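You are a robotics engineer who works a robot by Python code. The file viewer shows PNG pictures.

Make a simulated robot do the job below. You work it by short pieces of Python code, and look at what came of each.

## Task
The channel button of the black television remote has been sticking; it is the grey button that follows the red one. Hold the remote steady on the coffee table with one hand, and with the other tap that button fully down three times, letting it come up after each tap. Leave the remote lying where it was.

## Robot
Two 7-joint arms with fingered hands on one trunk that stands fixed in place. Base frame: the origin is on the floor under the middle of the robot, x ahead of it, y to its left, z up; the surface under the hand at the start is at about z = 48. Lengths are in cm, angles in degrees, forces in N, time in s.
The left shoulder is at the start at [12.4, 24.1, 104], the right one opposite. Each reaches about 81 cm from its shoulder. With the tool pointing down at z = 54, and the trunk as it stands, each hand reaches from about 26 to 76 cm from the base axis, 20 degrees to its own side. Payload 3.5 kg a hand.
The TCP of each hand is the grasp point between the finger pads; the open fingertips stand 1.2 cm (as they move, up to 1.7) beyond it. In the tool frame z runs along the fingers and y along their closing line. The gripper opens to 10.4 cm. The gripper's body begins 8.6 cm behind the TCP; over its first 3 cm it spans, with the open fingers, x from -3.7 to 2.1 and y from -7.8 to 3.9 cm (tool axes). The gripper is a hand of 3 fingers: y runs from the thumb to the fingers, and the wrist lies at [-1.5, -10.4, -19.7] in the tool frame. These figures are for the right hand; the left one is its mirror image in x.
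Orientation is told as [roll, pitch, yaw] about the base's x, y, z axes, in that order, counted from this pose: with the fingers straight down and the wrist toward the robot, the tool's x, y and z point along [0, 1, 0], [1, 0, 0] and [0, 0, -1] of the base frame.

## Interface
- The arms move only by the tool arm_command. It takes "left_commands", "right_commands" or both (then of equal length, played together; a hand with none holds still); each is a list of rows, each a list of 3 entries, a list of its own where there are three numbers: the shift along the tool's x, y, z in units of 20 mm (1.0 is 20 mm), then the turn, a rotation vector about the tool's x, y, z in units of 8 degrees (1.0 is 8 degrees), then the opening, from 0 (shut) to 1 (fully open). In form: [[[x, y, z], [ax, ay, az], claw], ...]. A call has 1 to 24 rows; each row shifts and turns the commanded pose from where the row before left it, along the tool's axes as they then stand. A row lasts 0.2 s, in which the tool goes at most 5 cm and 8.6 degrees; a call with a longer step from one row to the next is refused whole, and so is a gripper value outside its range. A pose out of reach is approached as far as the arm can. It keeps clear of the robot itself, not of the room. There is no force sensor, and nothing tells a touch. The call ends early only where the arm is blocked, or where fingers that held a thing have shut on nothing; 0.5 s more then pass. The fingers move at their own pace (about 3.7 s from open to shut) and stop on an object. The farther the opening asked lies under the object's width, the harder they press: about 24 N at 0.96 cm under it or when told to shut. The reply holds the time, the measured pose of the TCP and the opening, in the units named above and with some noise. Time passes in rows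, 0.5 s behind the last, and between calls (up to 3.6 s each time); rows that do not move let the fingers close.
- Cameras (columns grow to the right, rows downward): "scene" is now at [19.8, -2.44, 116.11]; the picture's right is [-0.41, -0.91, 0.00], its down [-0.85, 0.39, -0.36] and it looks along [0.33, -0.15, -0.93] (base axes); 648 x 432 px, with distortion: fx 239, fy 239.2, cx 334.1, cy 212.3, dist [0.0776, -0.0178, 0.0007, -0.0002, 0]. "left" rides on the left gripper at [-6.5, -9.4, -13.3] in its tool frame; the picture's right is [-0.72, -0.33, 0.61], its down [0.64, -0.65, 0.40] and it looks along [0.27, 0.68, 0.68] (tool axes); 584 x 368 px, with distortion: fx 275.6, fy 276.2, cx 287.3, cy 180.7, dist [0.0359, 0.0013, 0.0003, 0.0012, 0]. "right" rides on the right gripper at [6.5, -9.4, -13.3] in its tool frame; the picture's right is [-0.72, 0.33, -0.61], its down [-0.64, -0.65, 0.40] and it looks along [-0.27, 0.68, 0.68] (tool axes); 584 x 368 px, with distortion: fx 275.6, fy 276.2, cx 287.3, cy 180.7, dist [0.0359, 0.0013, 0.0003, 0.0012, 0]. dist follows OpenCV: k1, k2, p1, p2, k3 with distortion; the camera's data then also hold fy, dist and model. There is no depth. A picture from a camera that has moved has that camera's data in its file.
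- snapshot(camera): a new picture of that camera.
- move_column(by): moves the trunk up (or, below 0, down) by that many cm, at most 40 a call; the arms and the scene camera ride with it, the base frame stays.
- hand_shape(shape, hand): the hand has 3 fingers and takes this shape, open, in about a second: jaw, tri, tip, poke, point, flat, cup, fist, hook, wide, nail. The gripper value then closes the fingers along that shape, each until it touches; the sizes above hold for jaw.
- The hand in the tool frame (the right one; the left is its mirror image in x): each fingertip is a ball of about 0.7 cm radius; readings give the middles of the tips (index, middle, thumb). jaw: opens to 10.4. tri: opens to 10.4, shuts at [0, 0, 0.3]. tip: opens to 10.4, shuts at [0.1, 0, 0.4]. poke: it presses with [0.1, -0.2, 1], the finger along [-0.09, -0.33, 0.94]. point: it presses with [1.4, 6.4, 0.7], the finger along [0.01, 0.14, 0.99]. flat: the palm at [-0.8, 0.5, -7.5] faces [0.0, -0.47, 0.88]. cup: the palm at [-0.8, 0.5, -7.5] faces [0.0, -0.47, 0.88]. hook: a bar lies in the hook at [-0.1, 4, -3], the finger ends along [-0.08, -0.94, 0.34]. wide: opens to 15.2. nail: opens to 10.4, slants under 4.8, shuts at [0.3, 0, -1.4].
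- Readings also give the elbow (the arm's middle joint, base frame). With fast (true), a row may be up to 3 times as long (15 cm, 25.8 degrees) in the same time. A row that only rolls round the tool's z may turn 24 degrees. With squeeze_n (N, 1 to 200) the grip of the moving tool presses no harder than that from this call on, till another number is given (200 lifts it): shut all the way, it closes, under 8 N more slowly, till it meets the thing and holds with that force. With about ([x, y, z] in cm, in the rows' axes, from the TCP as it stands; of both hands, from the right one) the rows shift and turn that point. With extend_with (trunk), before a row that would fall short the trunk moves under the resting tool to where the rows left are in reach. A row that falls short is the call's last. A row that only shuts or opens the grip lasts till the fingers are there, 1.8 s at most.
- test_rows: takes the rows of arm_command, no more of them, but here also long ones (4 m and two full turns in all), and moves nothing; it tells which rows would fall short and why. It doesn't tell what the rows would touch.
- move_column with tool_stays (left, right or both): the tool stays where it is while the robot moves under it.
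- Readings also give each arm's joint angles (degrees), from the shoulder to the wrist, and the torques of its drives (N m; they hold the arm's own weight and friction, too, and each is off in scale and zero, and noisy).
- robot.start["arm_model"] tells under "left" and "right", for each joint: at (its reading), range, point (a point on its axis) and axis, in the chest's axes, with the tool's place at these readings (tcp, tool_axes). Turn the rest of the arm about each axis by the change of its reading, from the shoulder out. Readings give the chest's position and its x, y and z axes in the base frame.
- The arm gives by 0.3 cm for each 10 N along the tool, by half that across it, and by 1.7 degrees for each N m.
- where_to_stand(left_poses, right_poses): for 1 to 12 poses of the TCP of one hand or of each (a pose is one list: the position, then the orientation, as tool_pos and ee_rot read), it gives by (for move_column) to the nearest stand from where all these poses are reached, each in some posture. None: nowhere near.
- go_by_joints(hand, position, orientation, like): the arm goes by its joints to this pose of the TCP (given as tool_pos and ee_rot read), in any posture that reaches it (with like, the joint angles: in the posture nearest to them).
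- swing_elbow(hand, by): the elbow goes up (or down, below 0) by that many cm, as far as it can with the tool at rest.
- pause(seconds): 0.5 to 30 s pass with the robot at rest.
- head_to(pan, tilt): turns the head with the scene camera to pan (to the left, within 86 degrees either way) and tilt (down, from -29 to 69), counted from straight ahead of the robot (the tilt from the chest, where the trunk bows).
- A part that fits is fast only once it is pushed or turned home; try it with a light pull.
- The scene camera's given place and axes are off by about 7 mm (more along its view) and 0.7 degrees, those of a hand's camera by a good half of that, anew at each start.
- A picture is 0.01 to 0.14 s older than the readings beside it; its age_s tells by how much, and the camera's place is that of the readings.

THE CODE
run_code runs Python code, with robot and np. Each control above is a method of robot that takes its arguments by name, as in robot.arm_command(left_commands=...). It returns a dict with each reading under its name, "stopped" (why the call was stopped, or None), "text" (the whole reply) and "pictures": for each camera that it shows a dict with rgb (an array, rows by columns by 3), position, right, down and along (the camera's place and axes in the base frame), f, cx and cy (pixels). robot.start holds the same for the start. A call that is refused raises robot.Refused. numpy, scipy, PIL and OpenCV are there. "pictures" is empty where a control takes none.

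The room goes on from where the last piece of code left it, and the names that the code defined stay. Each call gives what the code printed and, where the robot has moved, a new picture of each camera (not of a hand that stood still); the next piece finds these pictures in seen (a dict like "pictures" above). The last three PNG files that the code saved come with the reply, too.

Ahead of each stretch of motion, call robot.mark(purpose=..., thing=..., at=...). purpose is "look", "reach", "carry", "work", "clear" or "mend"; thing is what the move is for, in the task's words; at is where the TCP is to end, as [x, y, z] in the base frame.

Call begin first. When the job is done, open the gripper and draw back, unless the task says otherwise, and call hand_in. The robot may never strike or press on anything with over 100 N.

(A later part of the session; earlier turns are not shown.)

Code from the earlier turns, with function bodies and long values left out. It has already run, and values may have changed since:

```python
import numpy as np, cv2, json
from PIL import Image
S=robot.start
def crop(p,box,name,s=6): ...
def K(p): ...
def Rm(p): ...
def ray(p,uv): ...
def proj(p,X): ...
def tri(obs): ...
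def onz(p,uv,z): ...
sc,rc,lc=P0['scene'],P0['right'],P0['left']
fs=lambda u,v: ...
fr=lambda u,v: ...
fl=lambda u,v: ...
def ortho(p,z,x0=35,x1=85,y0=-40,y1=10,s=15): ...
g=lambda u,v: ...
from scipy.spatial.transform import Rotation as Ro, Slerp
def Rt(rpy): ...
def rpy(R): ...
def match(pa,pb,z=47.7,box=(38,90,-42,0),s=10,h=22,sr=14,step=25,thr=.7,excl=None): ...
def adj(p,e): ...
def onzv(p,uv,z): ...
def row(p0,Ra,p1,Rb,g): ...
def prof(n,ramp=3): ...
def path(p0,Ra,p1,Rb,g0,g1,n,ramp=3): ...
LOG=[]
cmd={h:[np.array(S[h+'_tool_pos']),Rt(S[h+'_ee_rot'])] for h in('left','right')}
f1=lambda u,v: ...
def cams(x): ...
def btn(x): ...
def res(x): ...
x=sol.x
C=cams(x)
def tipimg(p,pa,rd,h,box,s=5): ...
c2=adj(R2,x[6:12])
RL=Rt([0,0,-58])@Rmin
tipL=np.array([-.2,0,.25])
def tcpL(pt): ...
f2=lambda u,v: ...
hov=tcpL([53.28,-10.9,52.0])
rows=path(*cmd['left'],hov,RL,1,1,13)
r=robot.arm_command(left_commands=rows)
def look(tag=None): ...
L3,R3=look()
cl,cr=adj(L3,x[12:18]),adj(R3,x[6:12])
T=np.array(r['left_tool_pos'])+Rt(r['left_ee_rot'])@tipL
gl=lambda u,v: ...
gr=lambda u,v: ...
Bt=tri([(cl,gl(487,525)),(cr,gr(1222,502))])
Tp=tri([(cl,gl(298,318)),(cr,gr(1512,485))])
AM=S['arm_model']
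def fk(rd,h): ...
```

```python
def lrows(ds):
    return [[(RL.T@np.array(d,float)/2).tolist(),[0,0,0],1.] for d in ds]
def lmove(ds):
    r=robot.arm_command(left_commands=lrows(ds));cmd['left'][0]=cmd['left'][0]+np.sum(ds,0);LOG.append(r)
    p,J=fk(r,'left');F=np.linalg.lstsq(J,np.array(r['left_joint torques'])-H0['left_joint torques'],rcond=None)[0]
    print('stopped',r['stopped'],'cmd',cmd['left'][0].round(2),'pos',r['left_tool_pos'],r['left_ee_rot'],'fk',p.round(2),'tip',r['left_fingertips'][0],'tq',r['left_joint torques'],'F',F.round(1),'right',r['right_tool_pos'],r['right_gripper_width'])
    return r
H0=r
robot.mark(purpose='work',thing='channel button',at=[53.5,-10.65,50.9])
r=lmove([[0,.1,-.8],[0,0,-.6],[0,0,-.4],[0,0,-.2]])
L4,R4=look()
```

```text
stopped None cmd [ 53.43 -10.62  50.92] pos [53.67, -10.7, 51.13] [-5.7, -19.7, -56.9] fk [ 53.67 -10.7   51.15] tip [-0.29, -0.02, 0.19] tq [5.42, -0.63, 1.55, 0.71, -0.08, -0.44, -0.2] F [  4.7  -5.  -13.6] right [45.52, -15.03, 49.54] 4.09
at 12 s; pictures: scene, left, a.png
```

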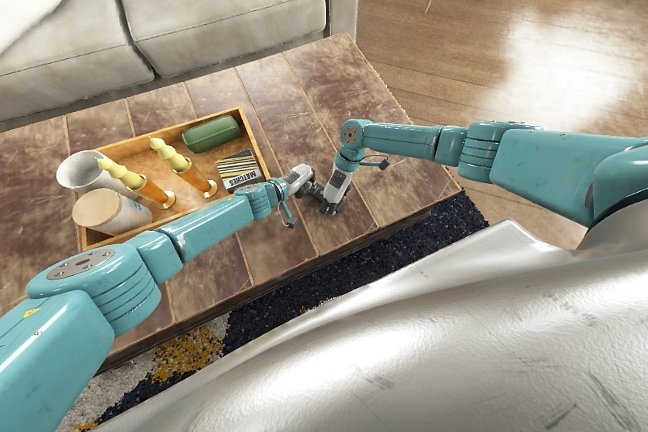

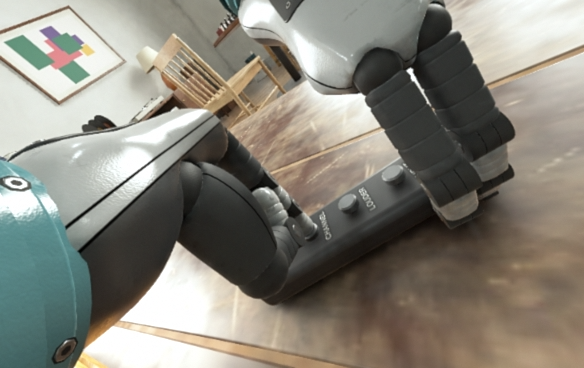

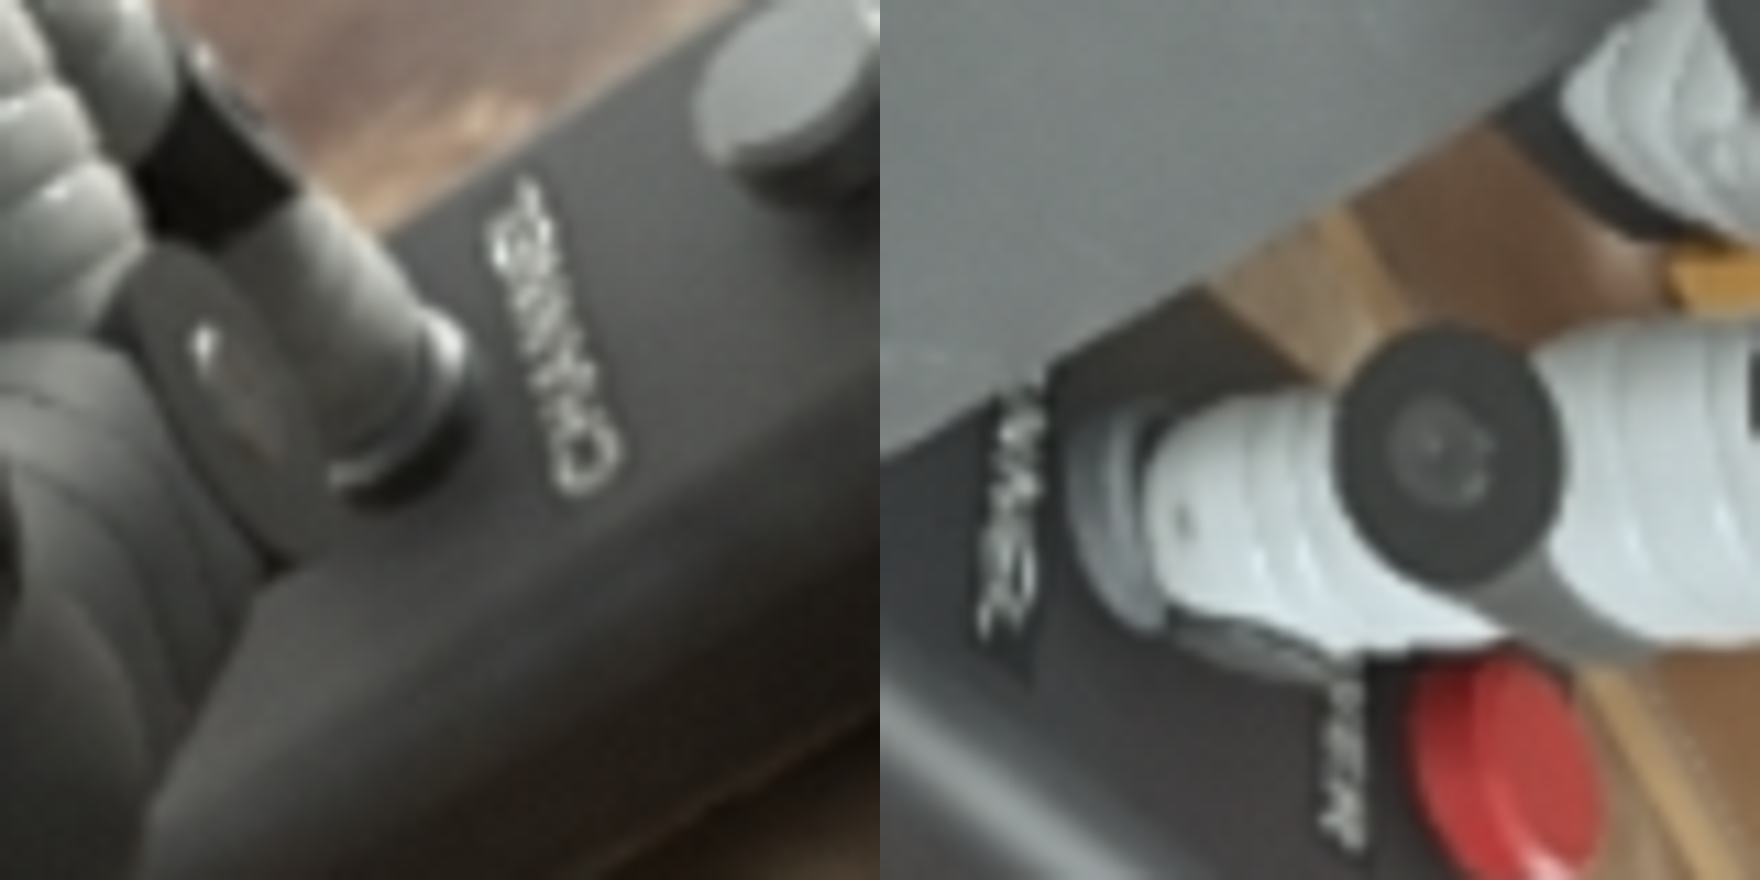

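```python
r=lmove([[0,0,-.2]])
L5,R5=look()
Image.fromarray(np.hstack([Image.fromarray(p['rgb']).crop((365,290,405,330)).resize((600,600),Image.BICUBIC) for p in(R3,R4,R5)])).save('b.png')
for p in(R3,R4,R5): print(p['rgb'][307:311,373:390].mean((0,2)).round())
```

```text
stopped None cmd [ 53.43 -10.62  50.72] pos [53.44, -10.68, 51.15] [-5.8, -19.7, -57.0] fk [ 53.62 -10.7   51.02] tip [-0.25, 0.06, 0.33] tq [5.07, -0.42, 0.65, 0.87, -0.03, -0.8, -0.15] F [  3.8  -4.5 -14.1] right [45.52, -15.04, 49.54] 4.09
[139.  80.  45.  44.  40.  54.  98. 111. 110. 111. 112. 134. 140. 133. 120. 119. 121.]
[126.  73.  42.  51.  83.  86.  86. 103. 130. 109.  78. 128. 162. 167. 170. 182. 190.]
[138.  82.  46.  57.  99. 101. 101. 126. 147. 122. 116. 162. 177. 184. 192. 201. 204.]
at 13 s; pictures: scene, a.png, b.png
```

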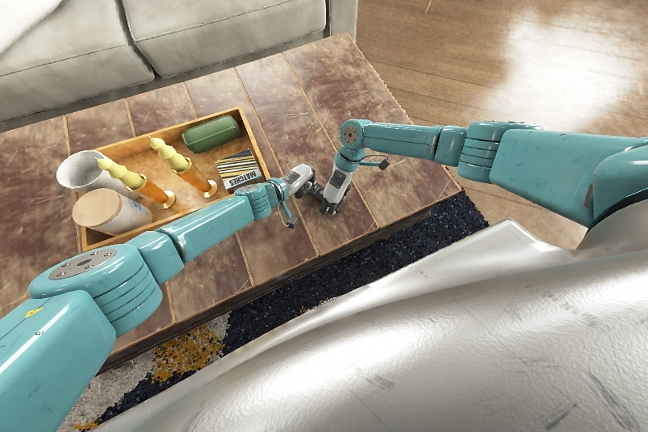

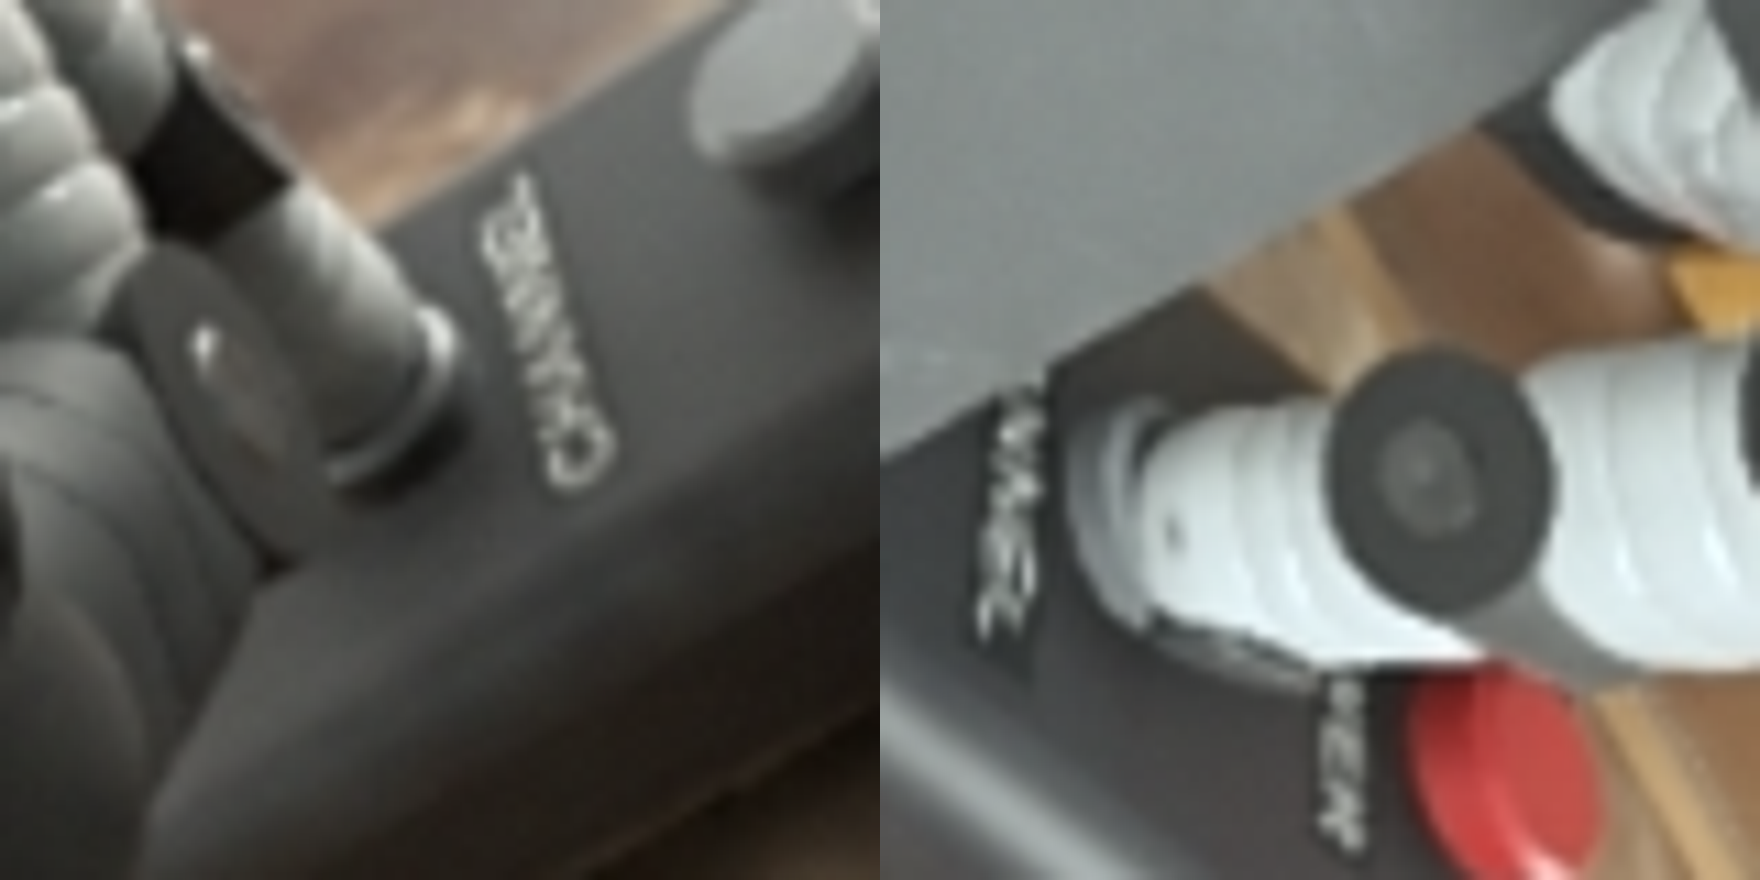

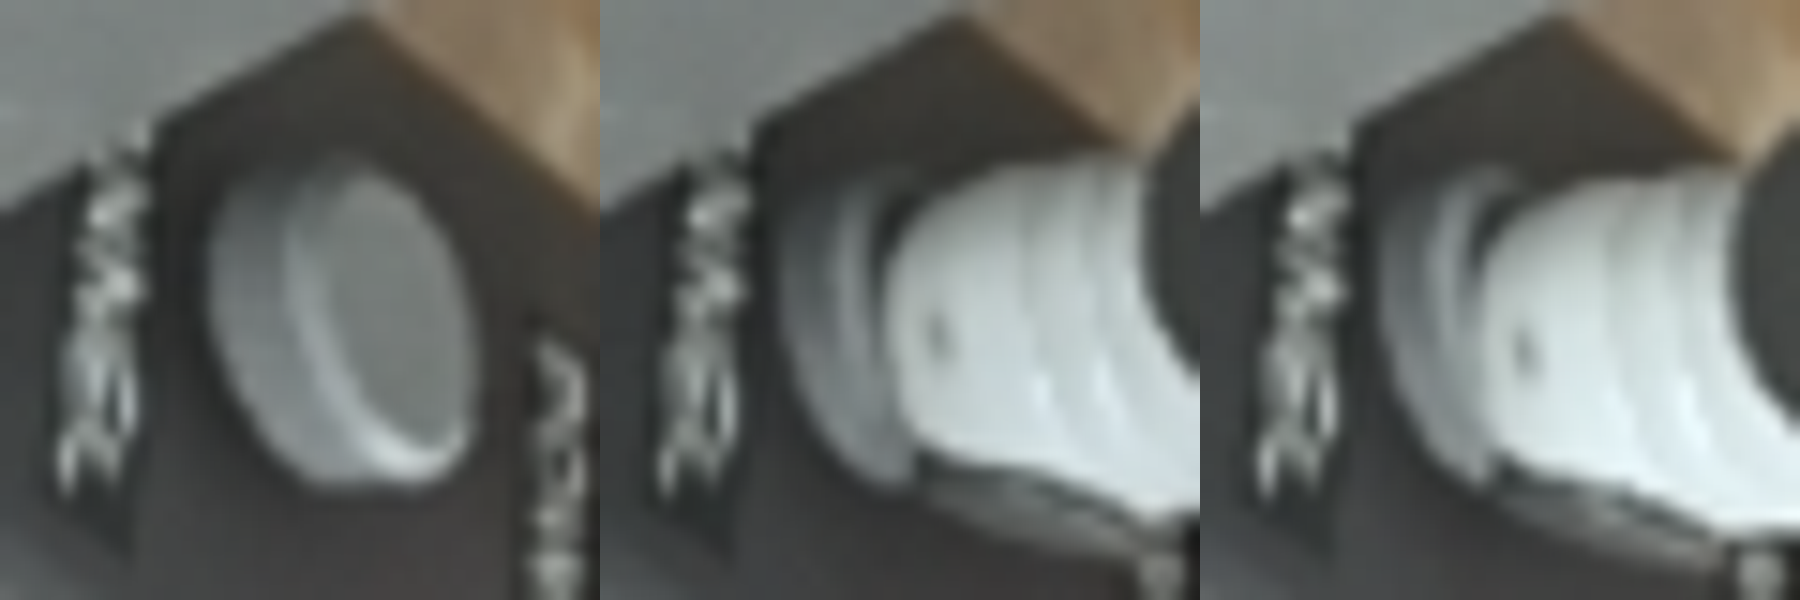

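```python
r=lmove([[0,0,.8],[0,0,.7]])
L6,R6=look()
for p in(R3,R6): print(p['rgb'][307:311,373:390].mean((0,2)).round())
```

```text
stopped None cmd [ 53.43 -10.62  52.22] pos [53.56, -10.66, 52.19] [-5.7, -19.5, -56.9] fk [ 53.6  -10.66  52.09] tip [-0.21, -0.14, 0.27] tq [7.68, -1.05, 4.2, 2.86, 0.09, 0.68, 0.04] F [-0.9  1.3  0.3] right [45.55, -15.03, 49.59] 4.09
[139.  80.  45.  44.  40.  54.  98. 111. 110. 111. 112. 134. 140. 133. 120. 119. 121.]
[114.  55.  40.  40.  39.  62. 100. 107. 106. 107. 112. 135. 135. 113.  92.  93.  92.]
at 14 s; pictures: scene, left, a.png
```

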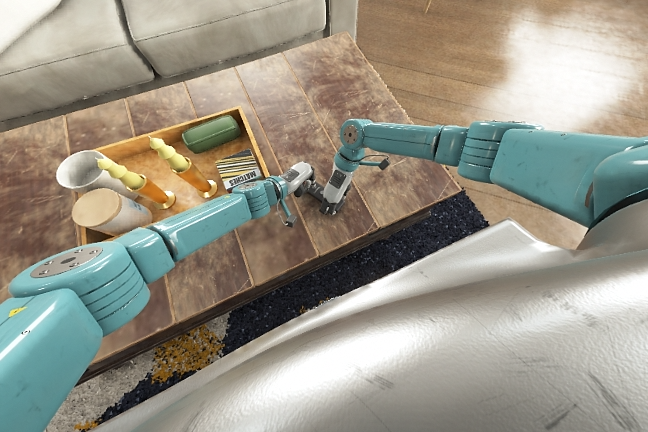

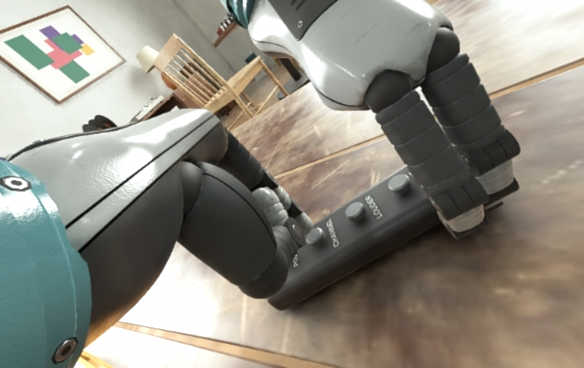

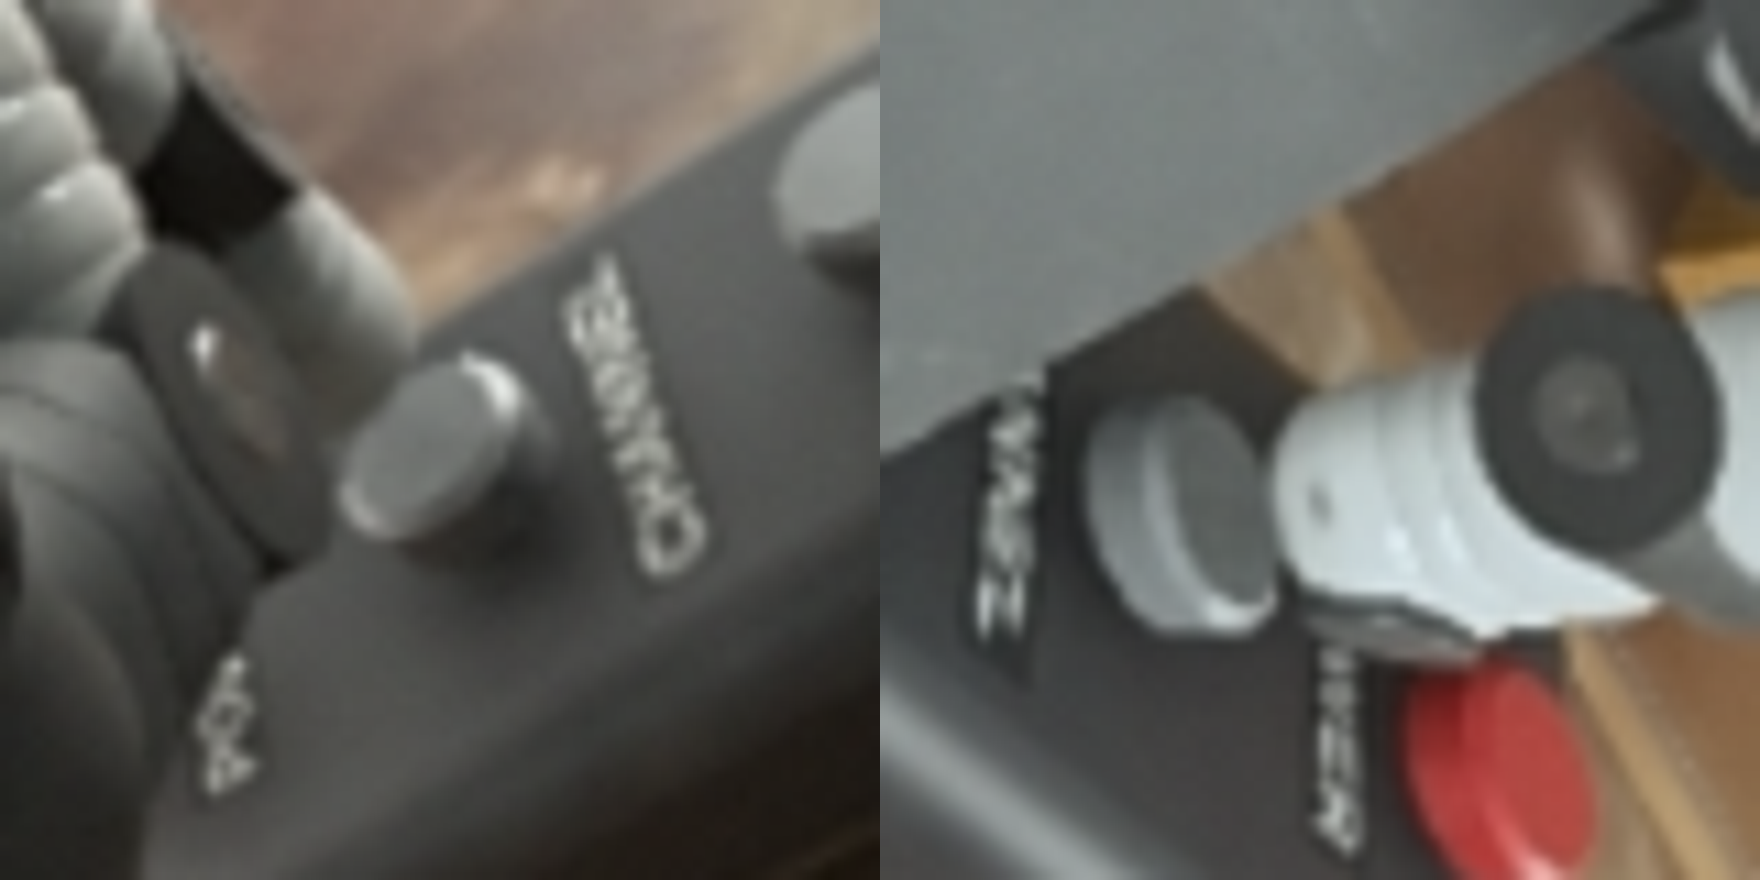

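```python
robot.mark(purpose='work',thing='channel button',at=[53.5,-10.65,50.85])
r=lmove([[0,0,-.6],[0,0,-.5],[0,0,-.28]]);L7,R7=look('a')
r=lmove([[0,0,.7],[0,0,.68]]);L8,R8=look('b')
for p in(R5,R7,R3,R8): print(p['rgb'][307:311,373:390].mean((0,2)).round())
```

```text
stopped None cmd [ 53.43 -10.62  50.84] pos [53.58, -10.65, 51.2] [-5.7, -19.7, -56.9] fk [ 53.58 -10.81  51.16] tip [-0.23, 0.02, 0.29] tq [6.32, -0.41, 2.27, 1.36, -0.01, -0.57, -0.13] F [ 3.2 -2.7 -9.4] right [45.53, -15.04, 49.54] 4.09
stopped None cmd [ 53.43 -10.62  52.22] pos [53.44, -10.71, 51.92] [-5.8, -19.5, -56.8] fk [ 53.53 -10.59  52.05] tip [-0.3, -0.14, 0.22] tq [7.92, -1.54, 4.22, 2.65, 0.13, 0.61, 0.1] F [ 0.8 -0.8 -1.6] right [45.55, -15.03, 49.59] 4.09
[138.  82.  46.  57.  99. 101. 101. 126. 147. 122. 116. 162. 177. 184. 192. 201. 204.]
[127.  74.  44.  55.  94.  95.  96. 118. 134. 111. 108. 154. 167. 175. 182. 190. 194.]
[139.  80.  45.  44.  40.  54.  98. 111. 110. 111. 112. 134. 140. 133. 120. 119. 121.]
[114.  58.  40.  40.  38.  60. 100. 108. 108. 107. 109. 129. 131. 113.  92.  92.  94.]
at 16 s; pictures: scene, a.png, b.png
```

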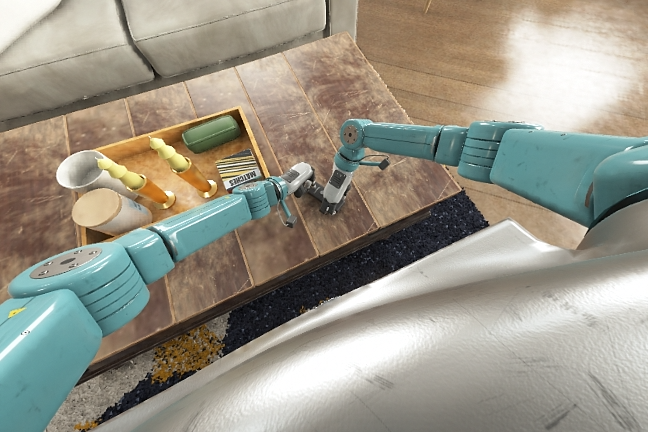

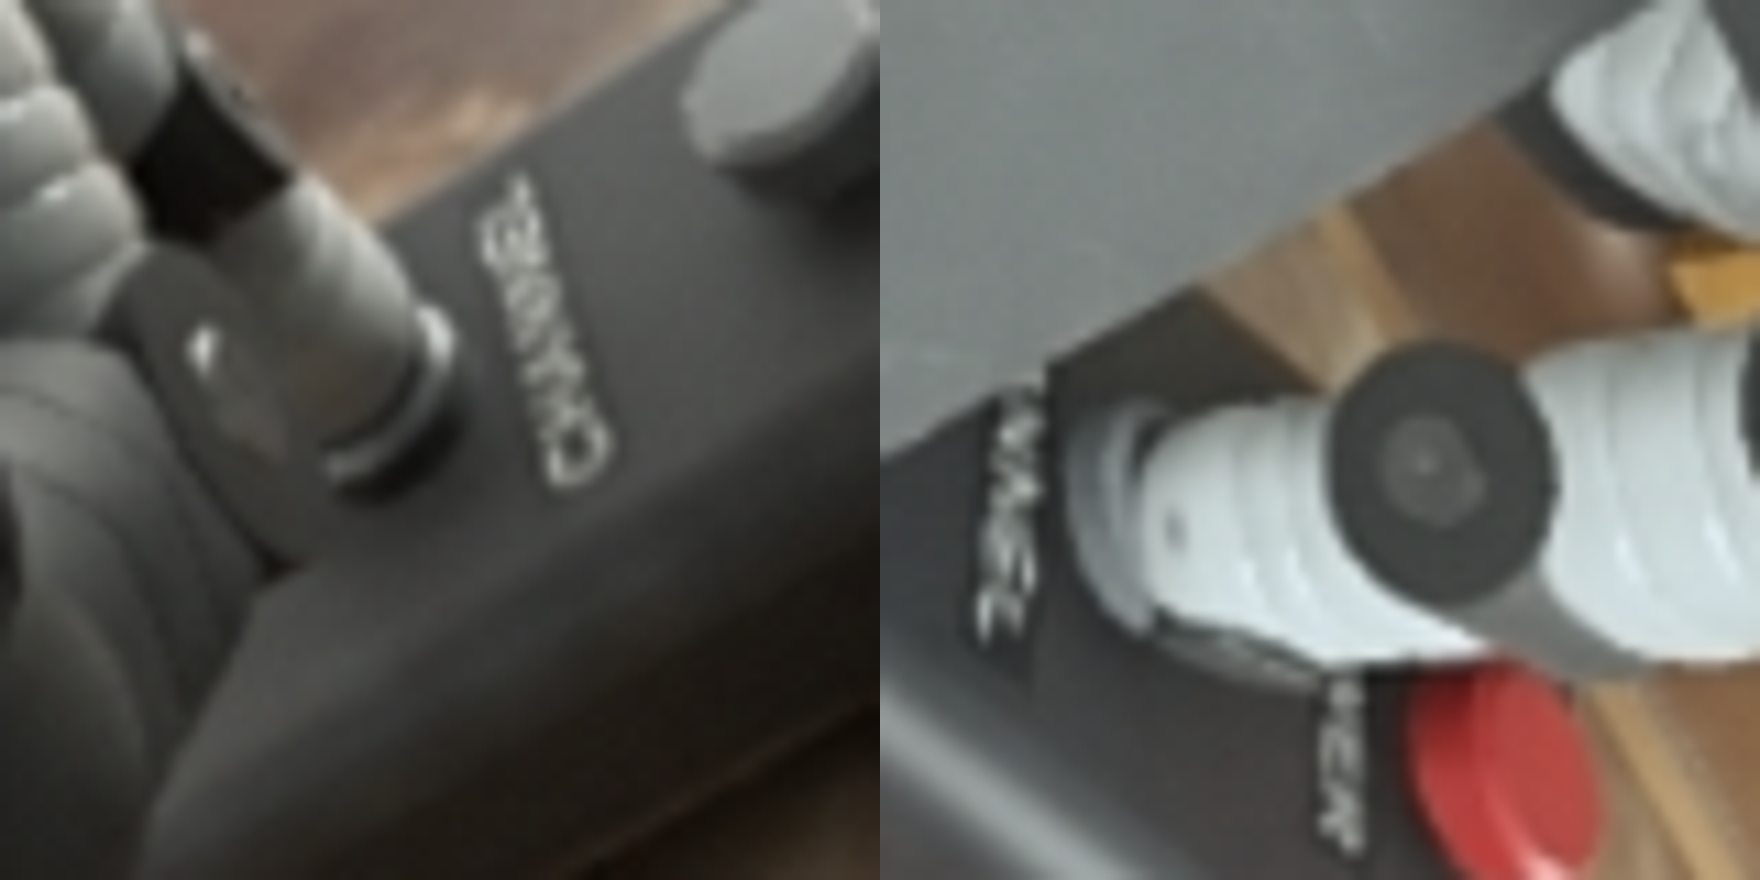

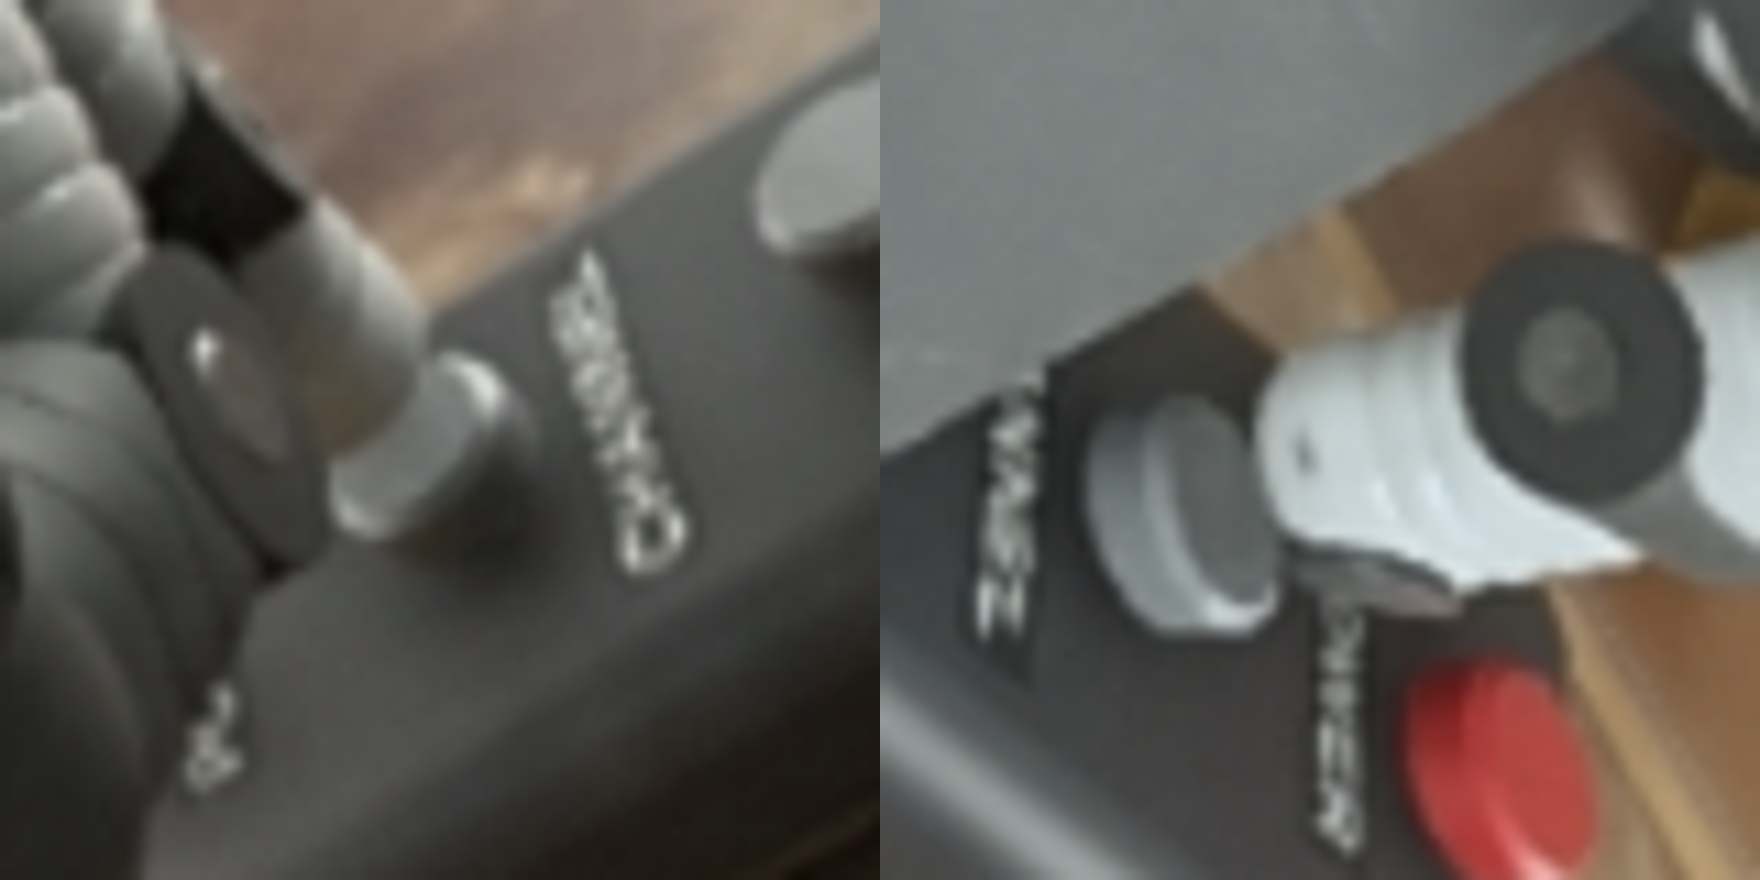

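```python
robot.mark(purpose='work',thing='channel button',at=[53.55,-10.7,50.85])
r=lmove([[.08,-.08,-.6],[0,0,-.5],[0,0,-.28]]);L9,R9=look('a')
for p in(R5,R9): print(p['rgb'][307:311,373:390].mean((0,2)).round())
```

```text
stopped None cmd [ 53.51 -10.7   50.84] pos [53.63, -11.14, 51.09] [-5.8, -19.6, -56.9] fk [ 53.61 -11.04  51.08] tip [-0.3, -0.14, 0.22] tq [5.34, -0.03, 1.25, 1.38, -0.06, -0.79, -0.16] F [  2.   -2.1 -10.6] right [45.53, -15.04, 49.54] 4.09
[138.  82.  46.  57.  99. 101. 101. 126. 147. 122. 116. 162. 177. 184. 192. 201. 204.]
[130.  78.  45.  57. 100. 103. 103. 123. 138. 140. 162. 180. 187. 195. 204. 209. 211.]
at 17 s; pictures: scene, left, a.png
```

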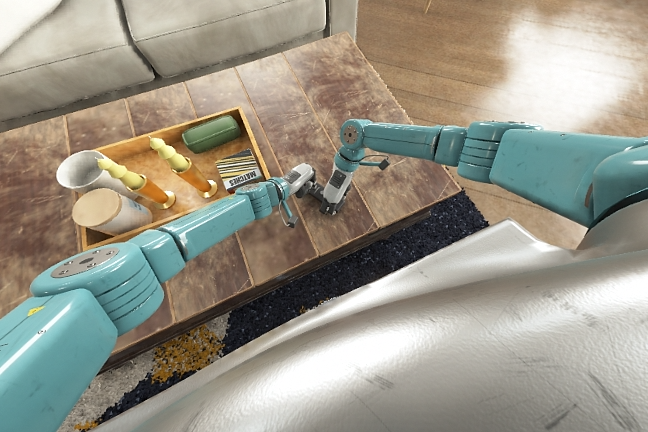

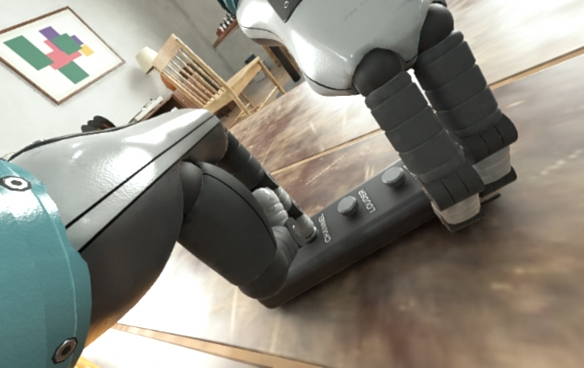

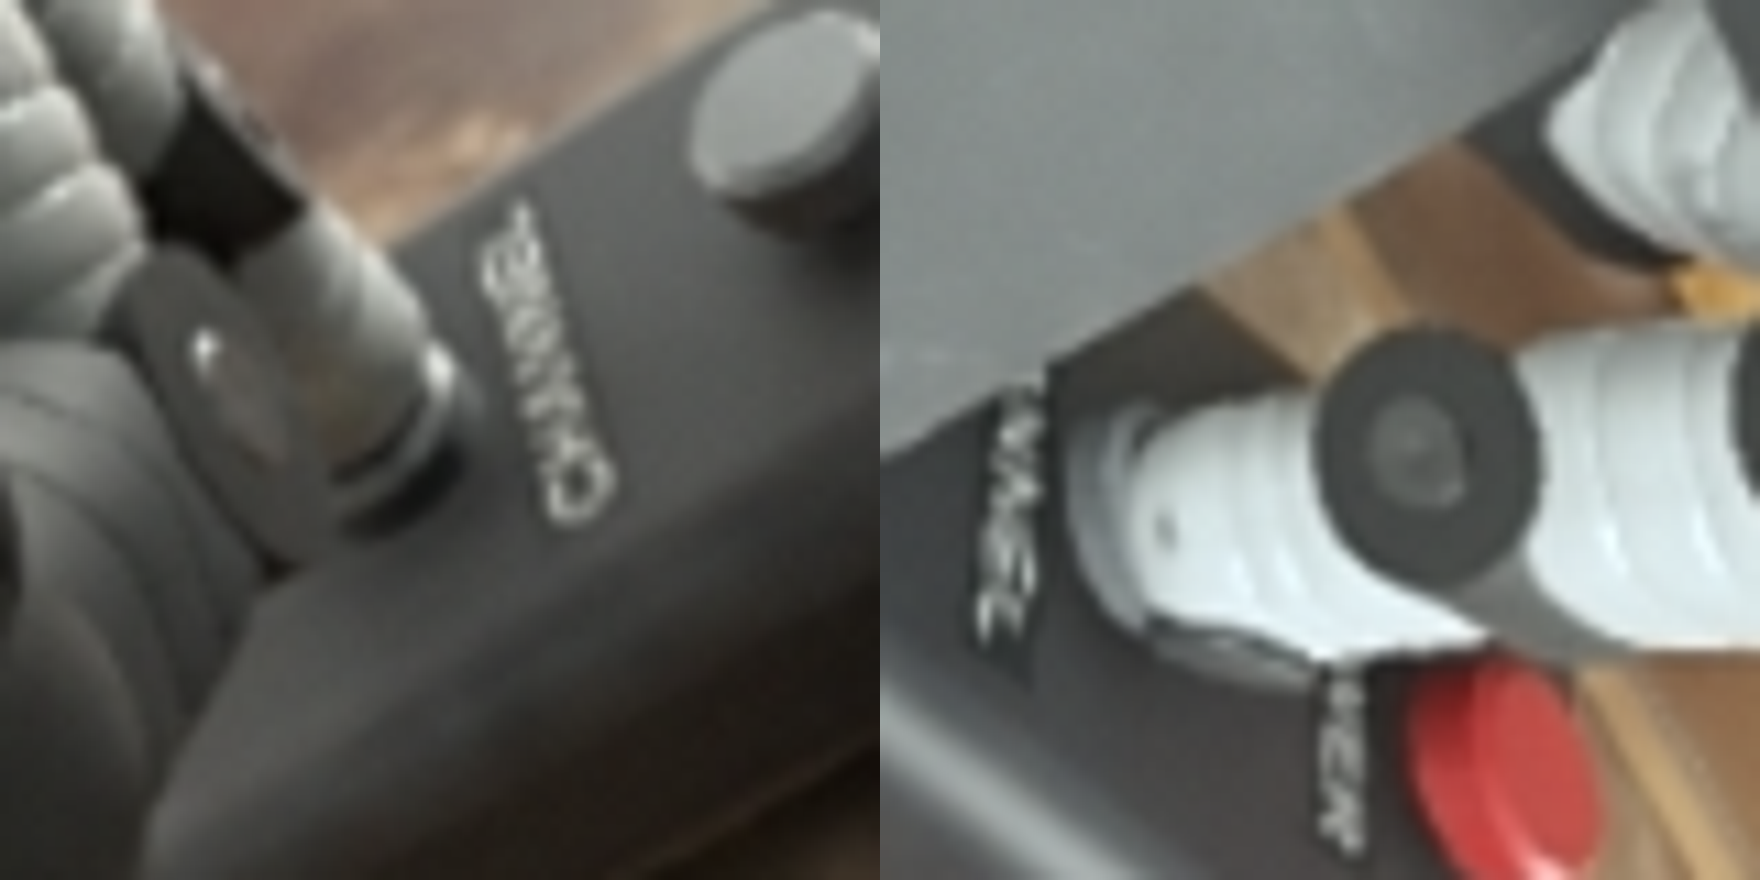

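```python
ds=[[0,0,.8],[0,0,1.6],[-.4,.7,2.6],[-.9,1.6,3],[-1,1.8,3],[-.8,1.4,2],[-.4,.6,1]]
print(robot.test_rows(left_commands=lrows(ds))['text'])
robot.mark(purpose='clear',thing='channel button',at=(cmd['left'][0]+np.sum(ds,0)).round(1).tolist())
r=lmove(ds);L10,R10=look('a')
for p in(R3,R10): print(p['rgb'][307:311,373:390].mean((0,2)).round())
tgt=[cmd['right'][0]+[0,0,14],cmd['right'][1]]
rows=[[[0,0,0],[0,0,0],.65]]+path(*cmd['right'],*tgt,.65,1,7)
robot.mark(purpose='clear',thing='black television remote',at=tgt[0].round(1).tolist())
r=robot.arm_command(right_commands=rows);print(r['text'])
sN=robot.snapshot(camera='scene')['pictures']['scene']
Image.fromarray(np.hstack([Image.fromarray(p['rgb']).crop((280,155,370,235)).resize((810,720),Image.BICUBIC) for p in(sc,sN)])).save('b.png')
```

```text
every row is in reach
left fingertips at the last pose, as now bent (base frame): [[49.8, -4.7, 64.5], [50.2, -2.4, 68.9], [49.0, -3.3, 68.5]]
stopped None cmd [50.01 -4.6  64.84] pos [50.04, -4.6, 65.05] [-5.8, -19.6, -56.8] fk [50.03 -4.71 65.06] tip [-0.18, 0.1, 0.31] tq [8.05, -0.01, 6.54, 3.22, -0.13, 0.29, 0.09] F [-0.7  3.5  3.7] right [45.53, -15.01, 49.58] 4.0
[139.  80.  45.  44.  40.  54.  98. 111. 110. 111. 112. 134. 140. 133. 120. 119. 121.]
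[ 81.  48.  49.  46.  53.  85. 100. 105. 105. 110. 127. 134. 137. 145. 144. 144. 144.]
time: 21.8
left_tool_pos: [50.03, -4.63, 65.03]
left_ee_rot: [-5.8, -19.6, -56.8]
left_gripper_width: 0.0
left_shape: poke
left_fingertips: [[-0.18, 0.1, 0.31], [0.9, -0.36, -4.73], [-0.6, -0.45, -4.05]]
left_joint angles: [84.7, 26.6, -109.7, 99.5, 5.5, -19.7, 73.9]
left_joint torques: [8.42, -0.1, 7.09, 3.13, -0.07, 0.28, 0.07]
left_elbow: [37.85, 35.22, 92.33]
right_tool_pos: [45.38, -14.74, 63.31]
right_ee_rot: [-0.1, 0.3, 118.1]
right_gripper_width: 9.89
right_shape: jaw
right_fingertips: [[0.55, 5.85, 0.32], [-1.11, 5.87, 0.35], [0.01, -5.91, 0.17]]
right_joint angles: [60.5, 39.4, -62.9, 92.1, 91.7, -76.2, -78.4]
right_joint torques: [12.53, 1.33, 5.36, 3.17, 0.29, -0.01, 0.06]
right_elbow: [30.33, -41.12, 86.69]
right joints allow a turn about the tool's z of: [190.0, -130.0]
trunk travel left (down, up): [-14.0, 61.4]
chest position: [10.42, -0.02, 104.55]
chest axes: [[0.957, 0.0, -0.2902], [0.0, 1.0, 0.0], [0.2902, 0.0, 0.957]]
head pan, tilt: [-24.4, 68.8]
at 22 s; pictures: scene, right, left, a.png, b.png
```

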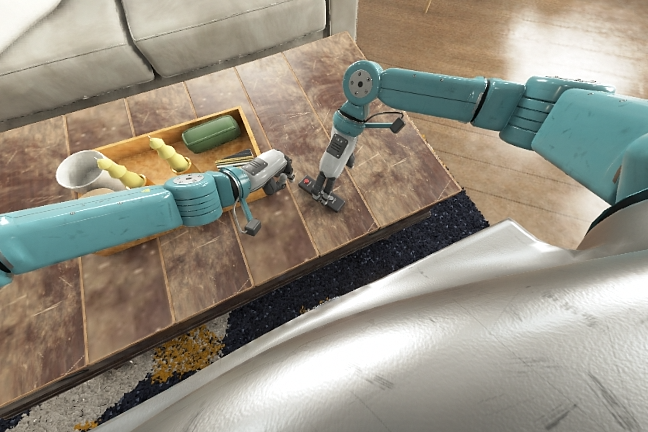

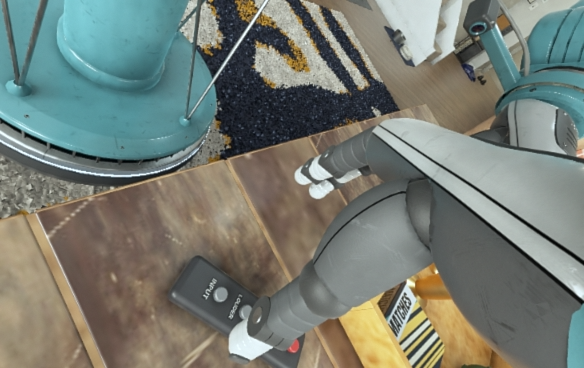

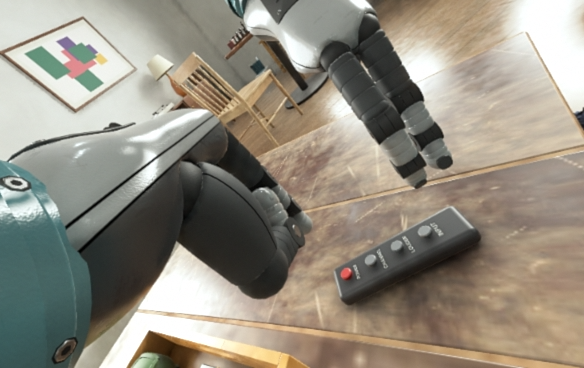

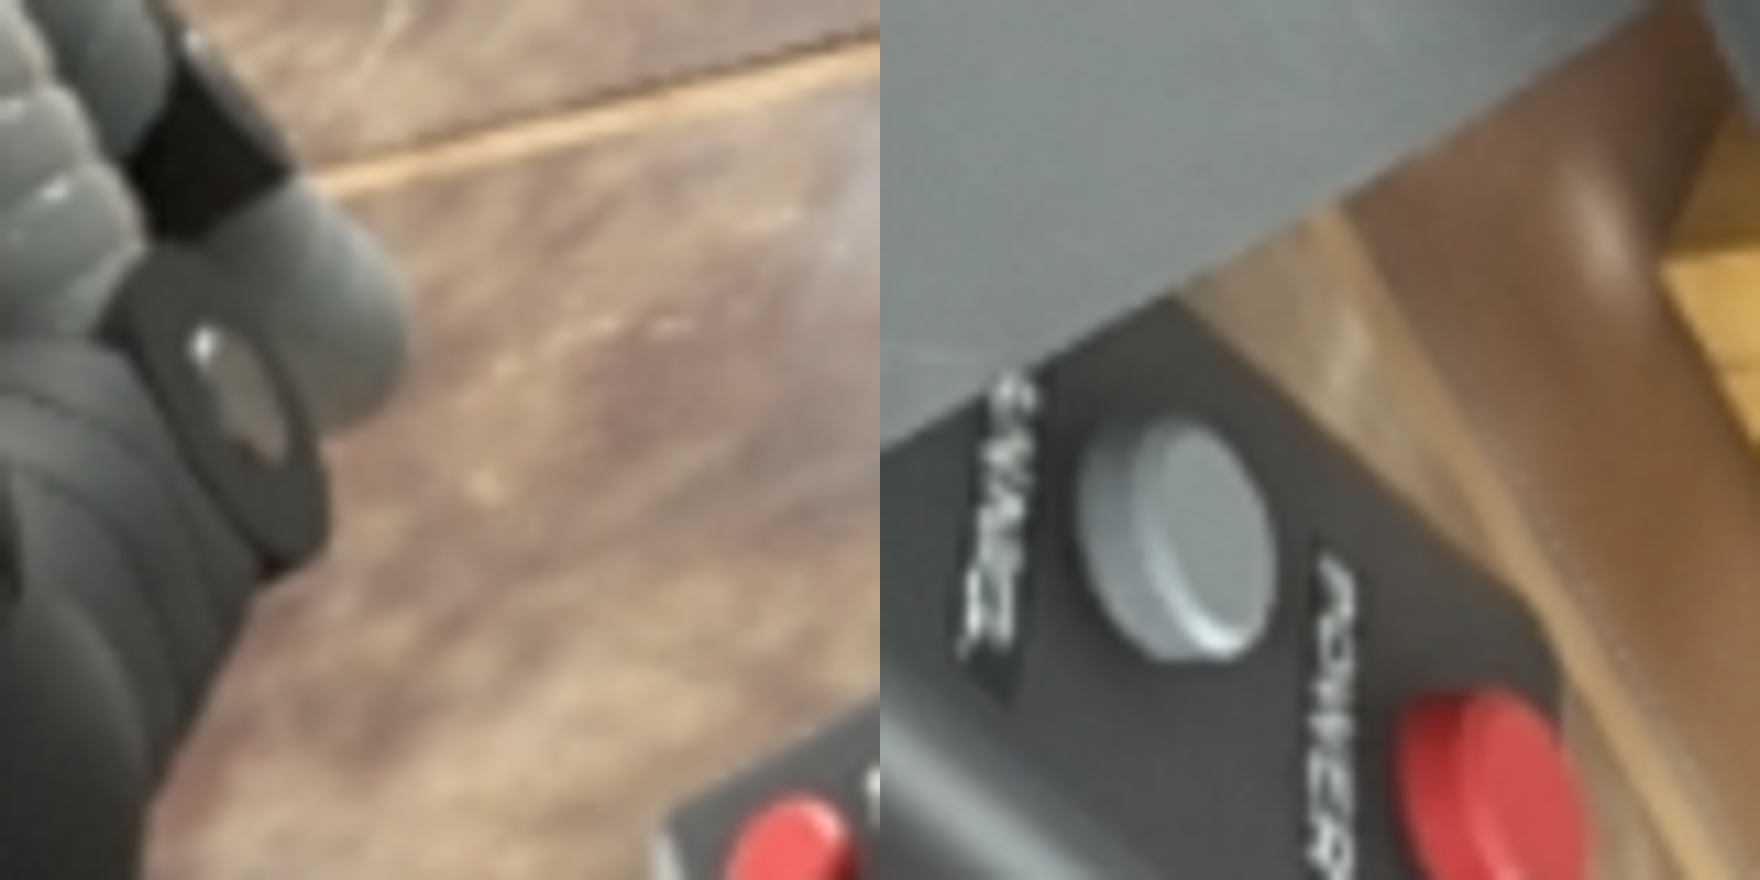

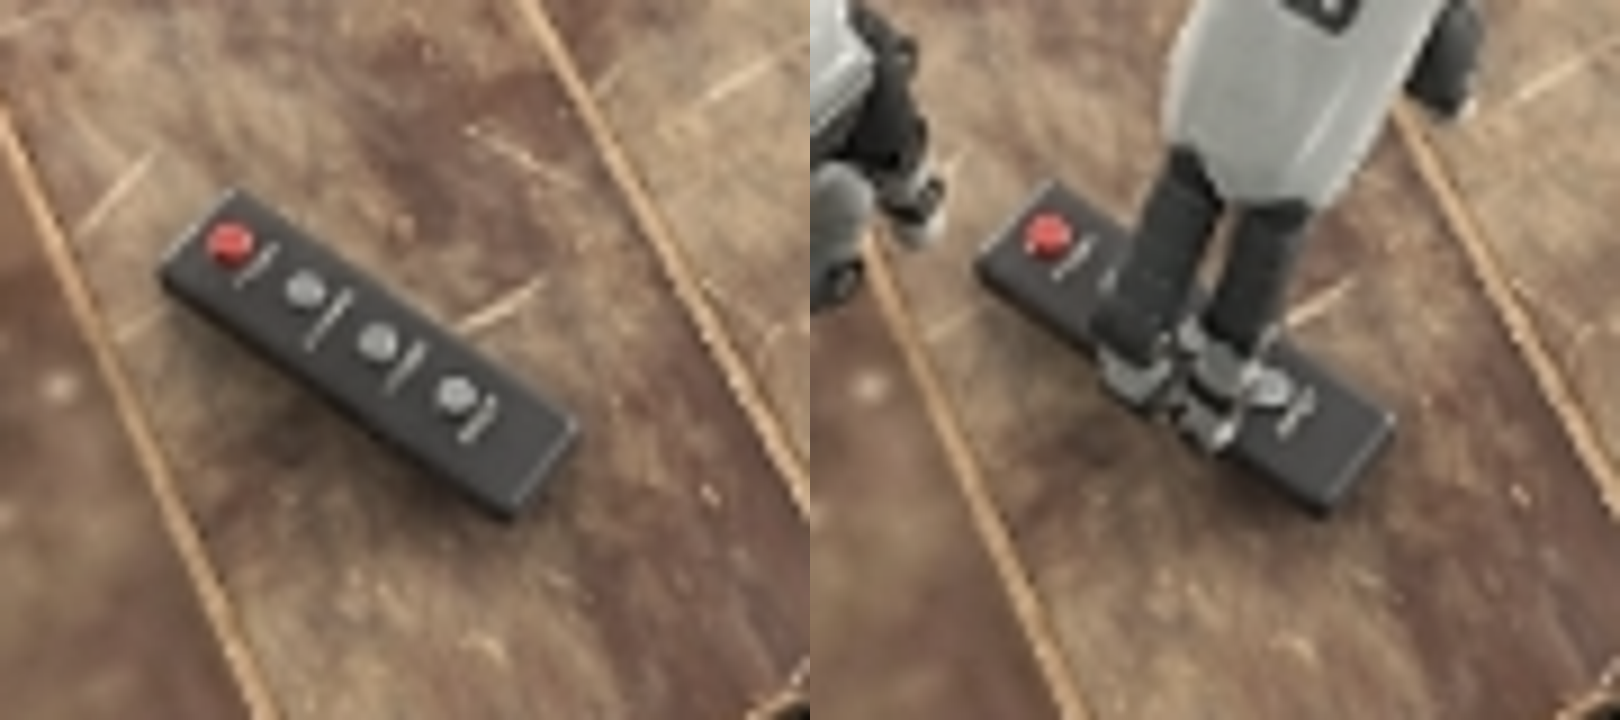

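```python
robot.mark(purpose='clear',thing='channel button',at=[50,-4.6,65])
r=robot.hand_shape(shape='jaw',hand='left');print(r['stopped'],r['left_gripper_width'],r['right_gripper_width'],r['left_tool_pos'],r['right_tool_pos'])
```

```text
None 9.44 9.89 [50.03, -4.64, 65.04] [45.24, -14.68, 63.45]
at 23 s; pictures: scene, left
```

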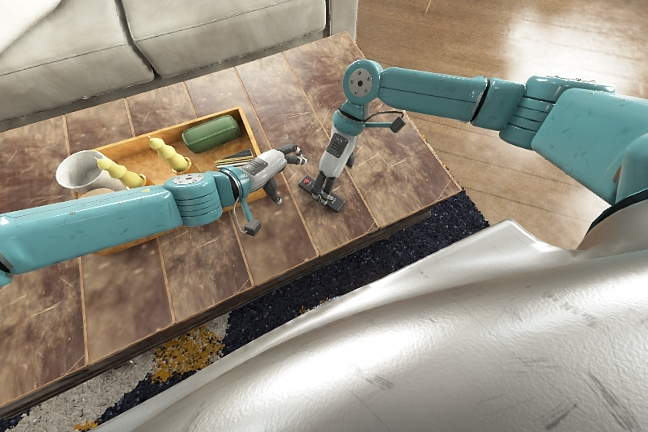

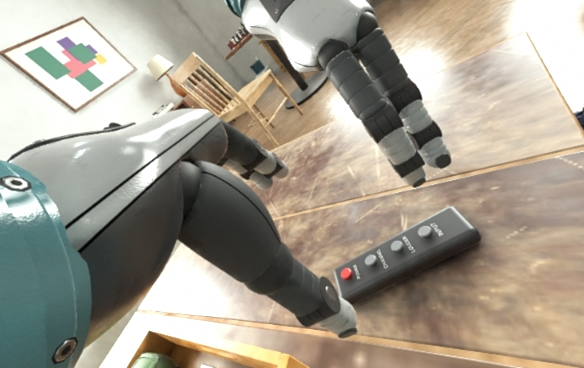

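Request:
hand_in()

```text
Handed in.
```

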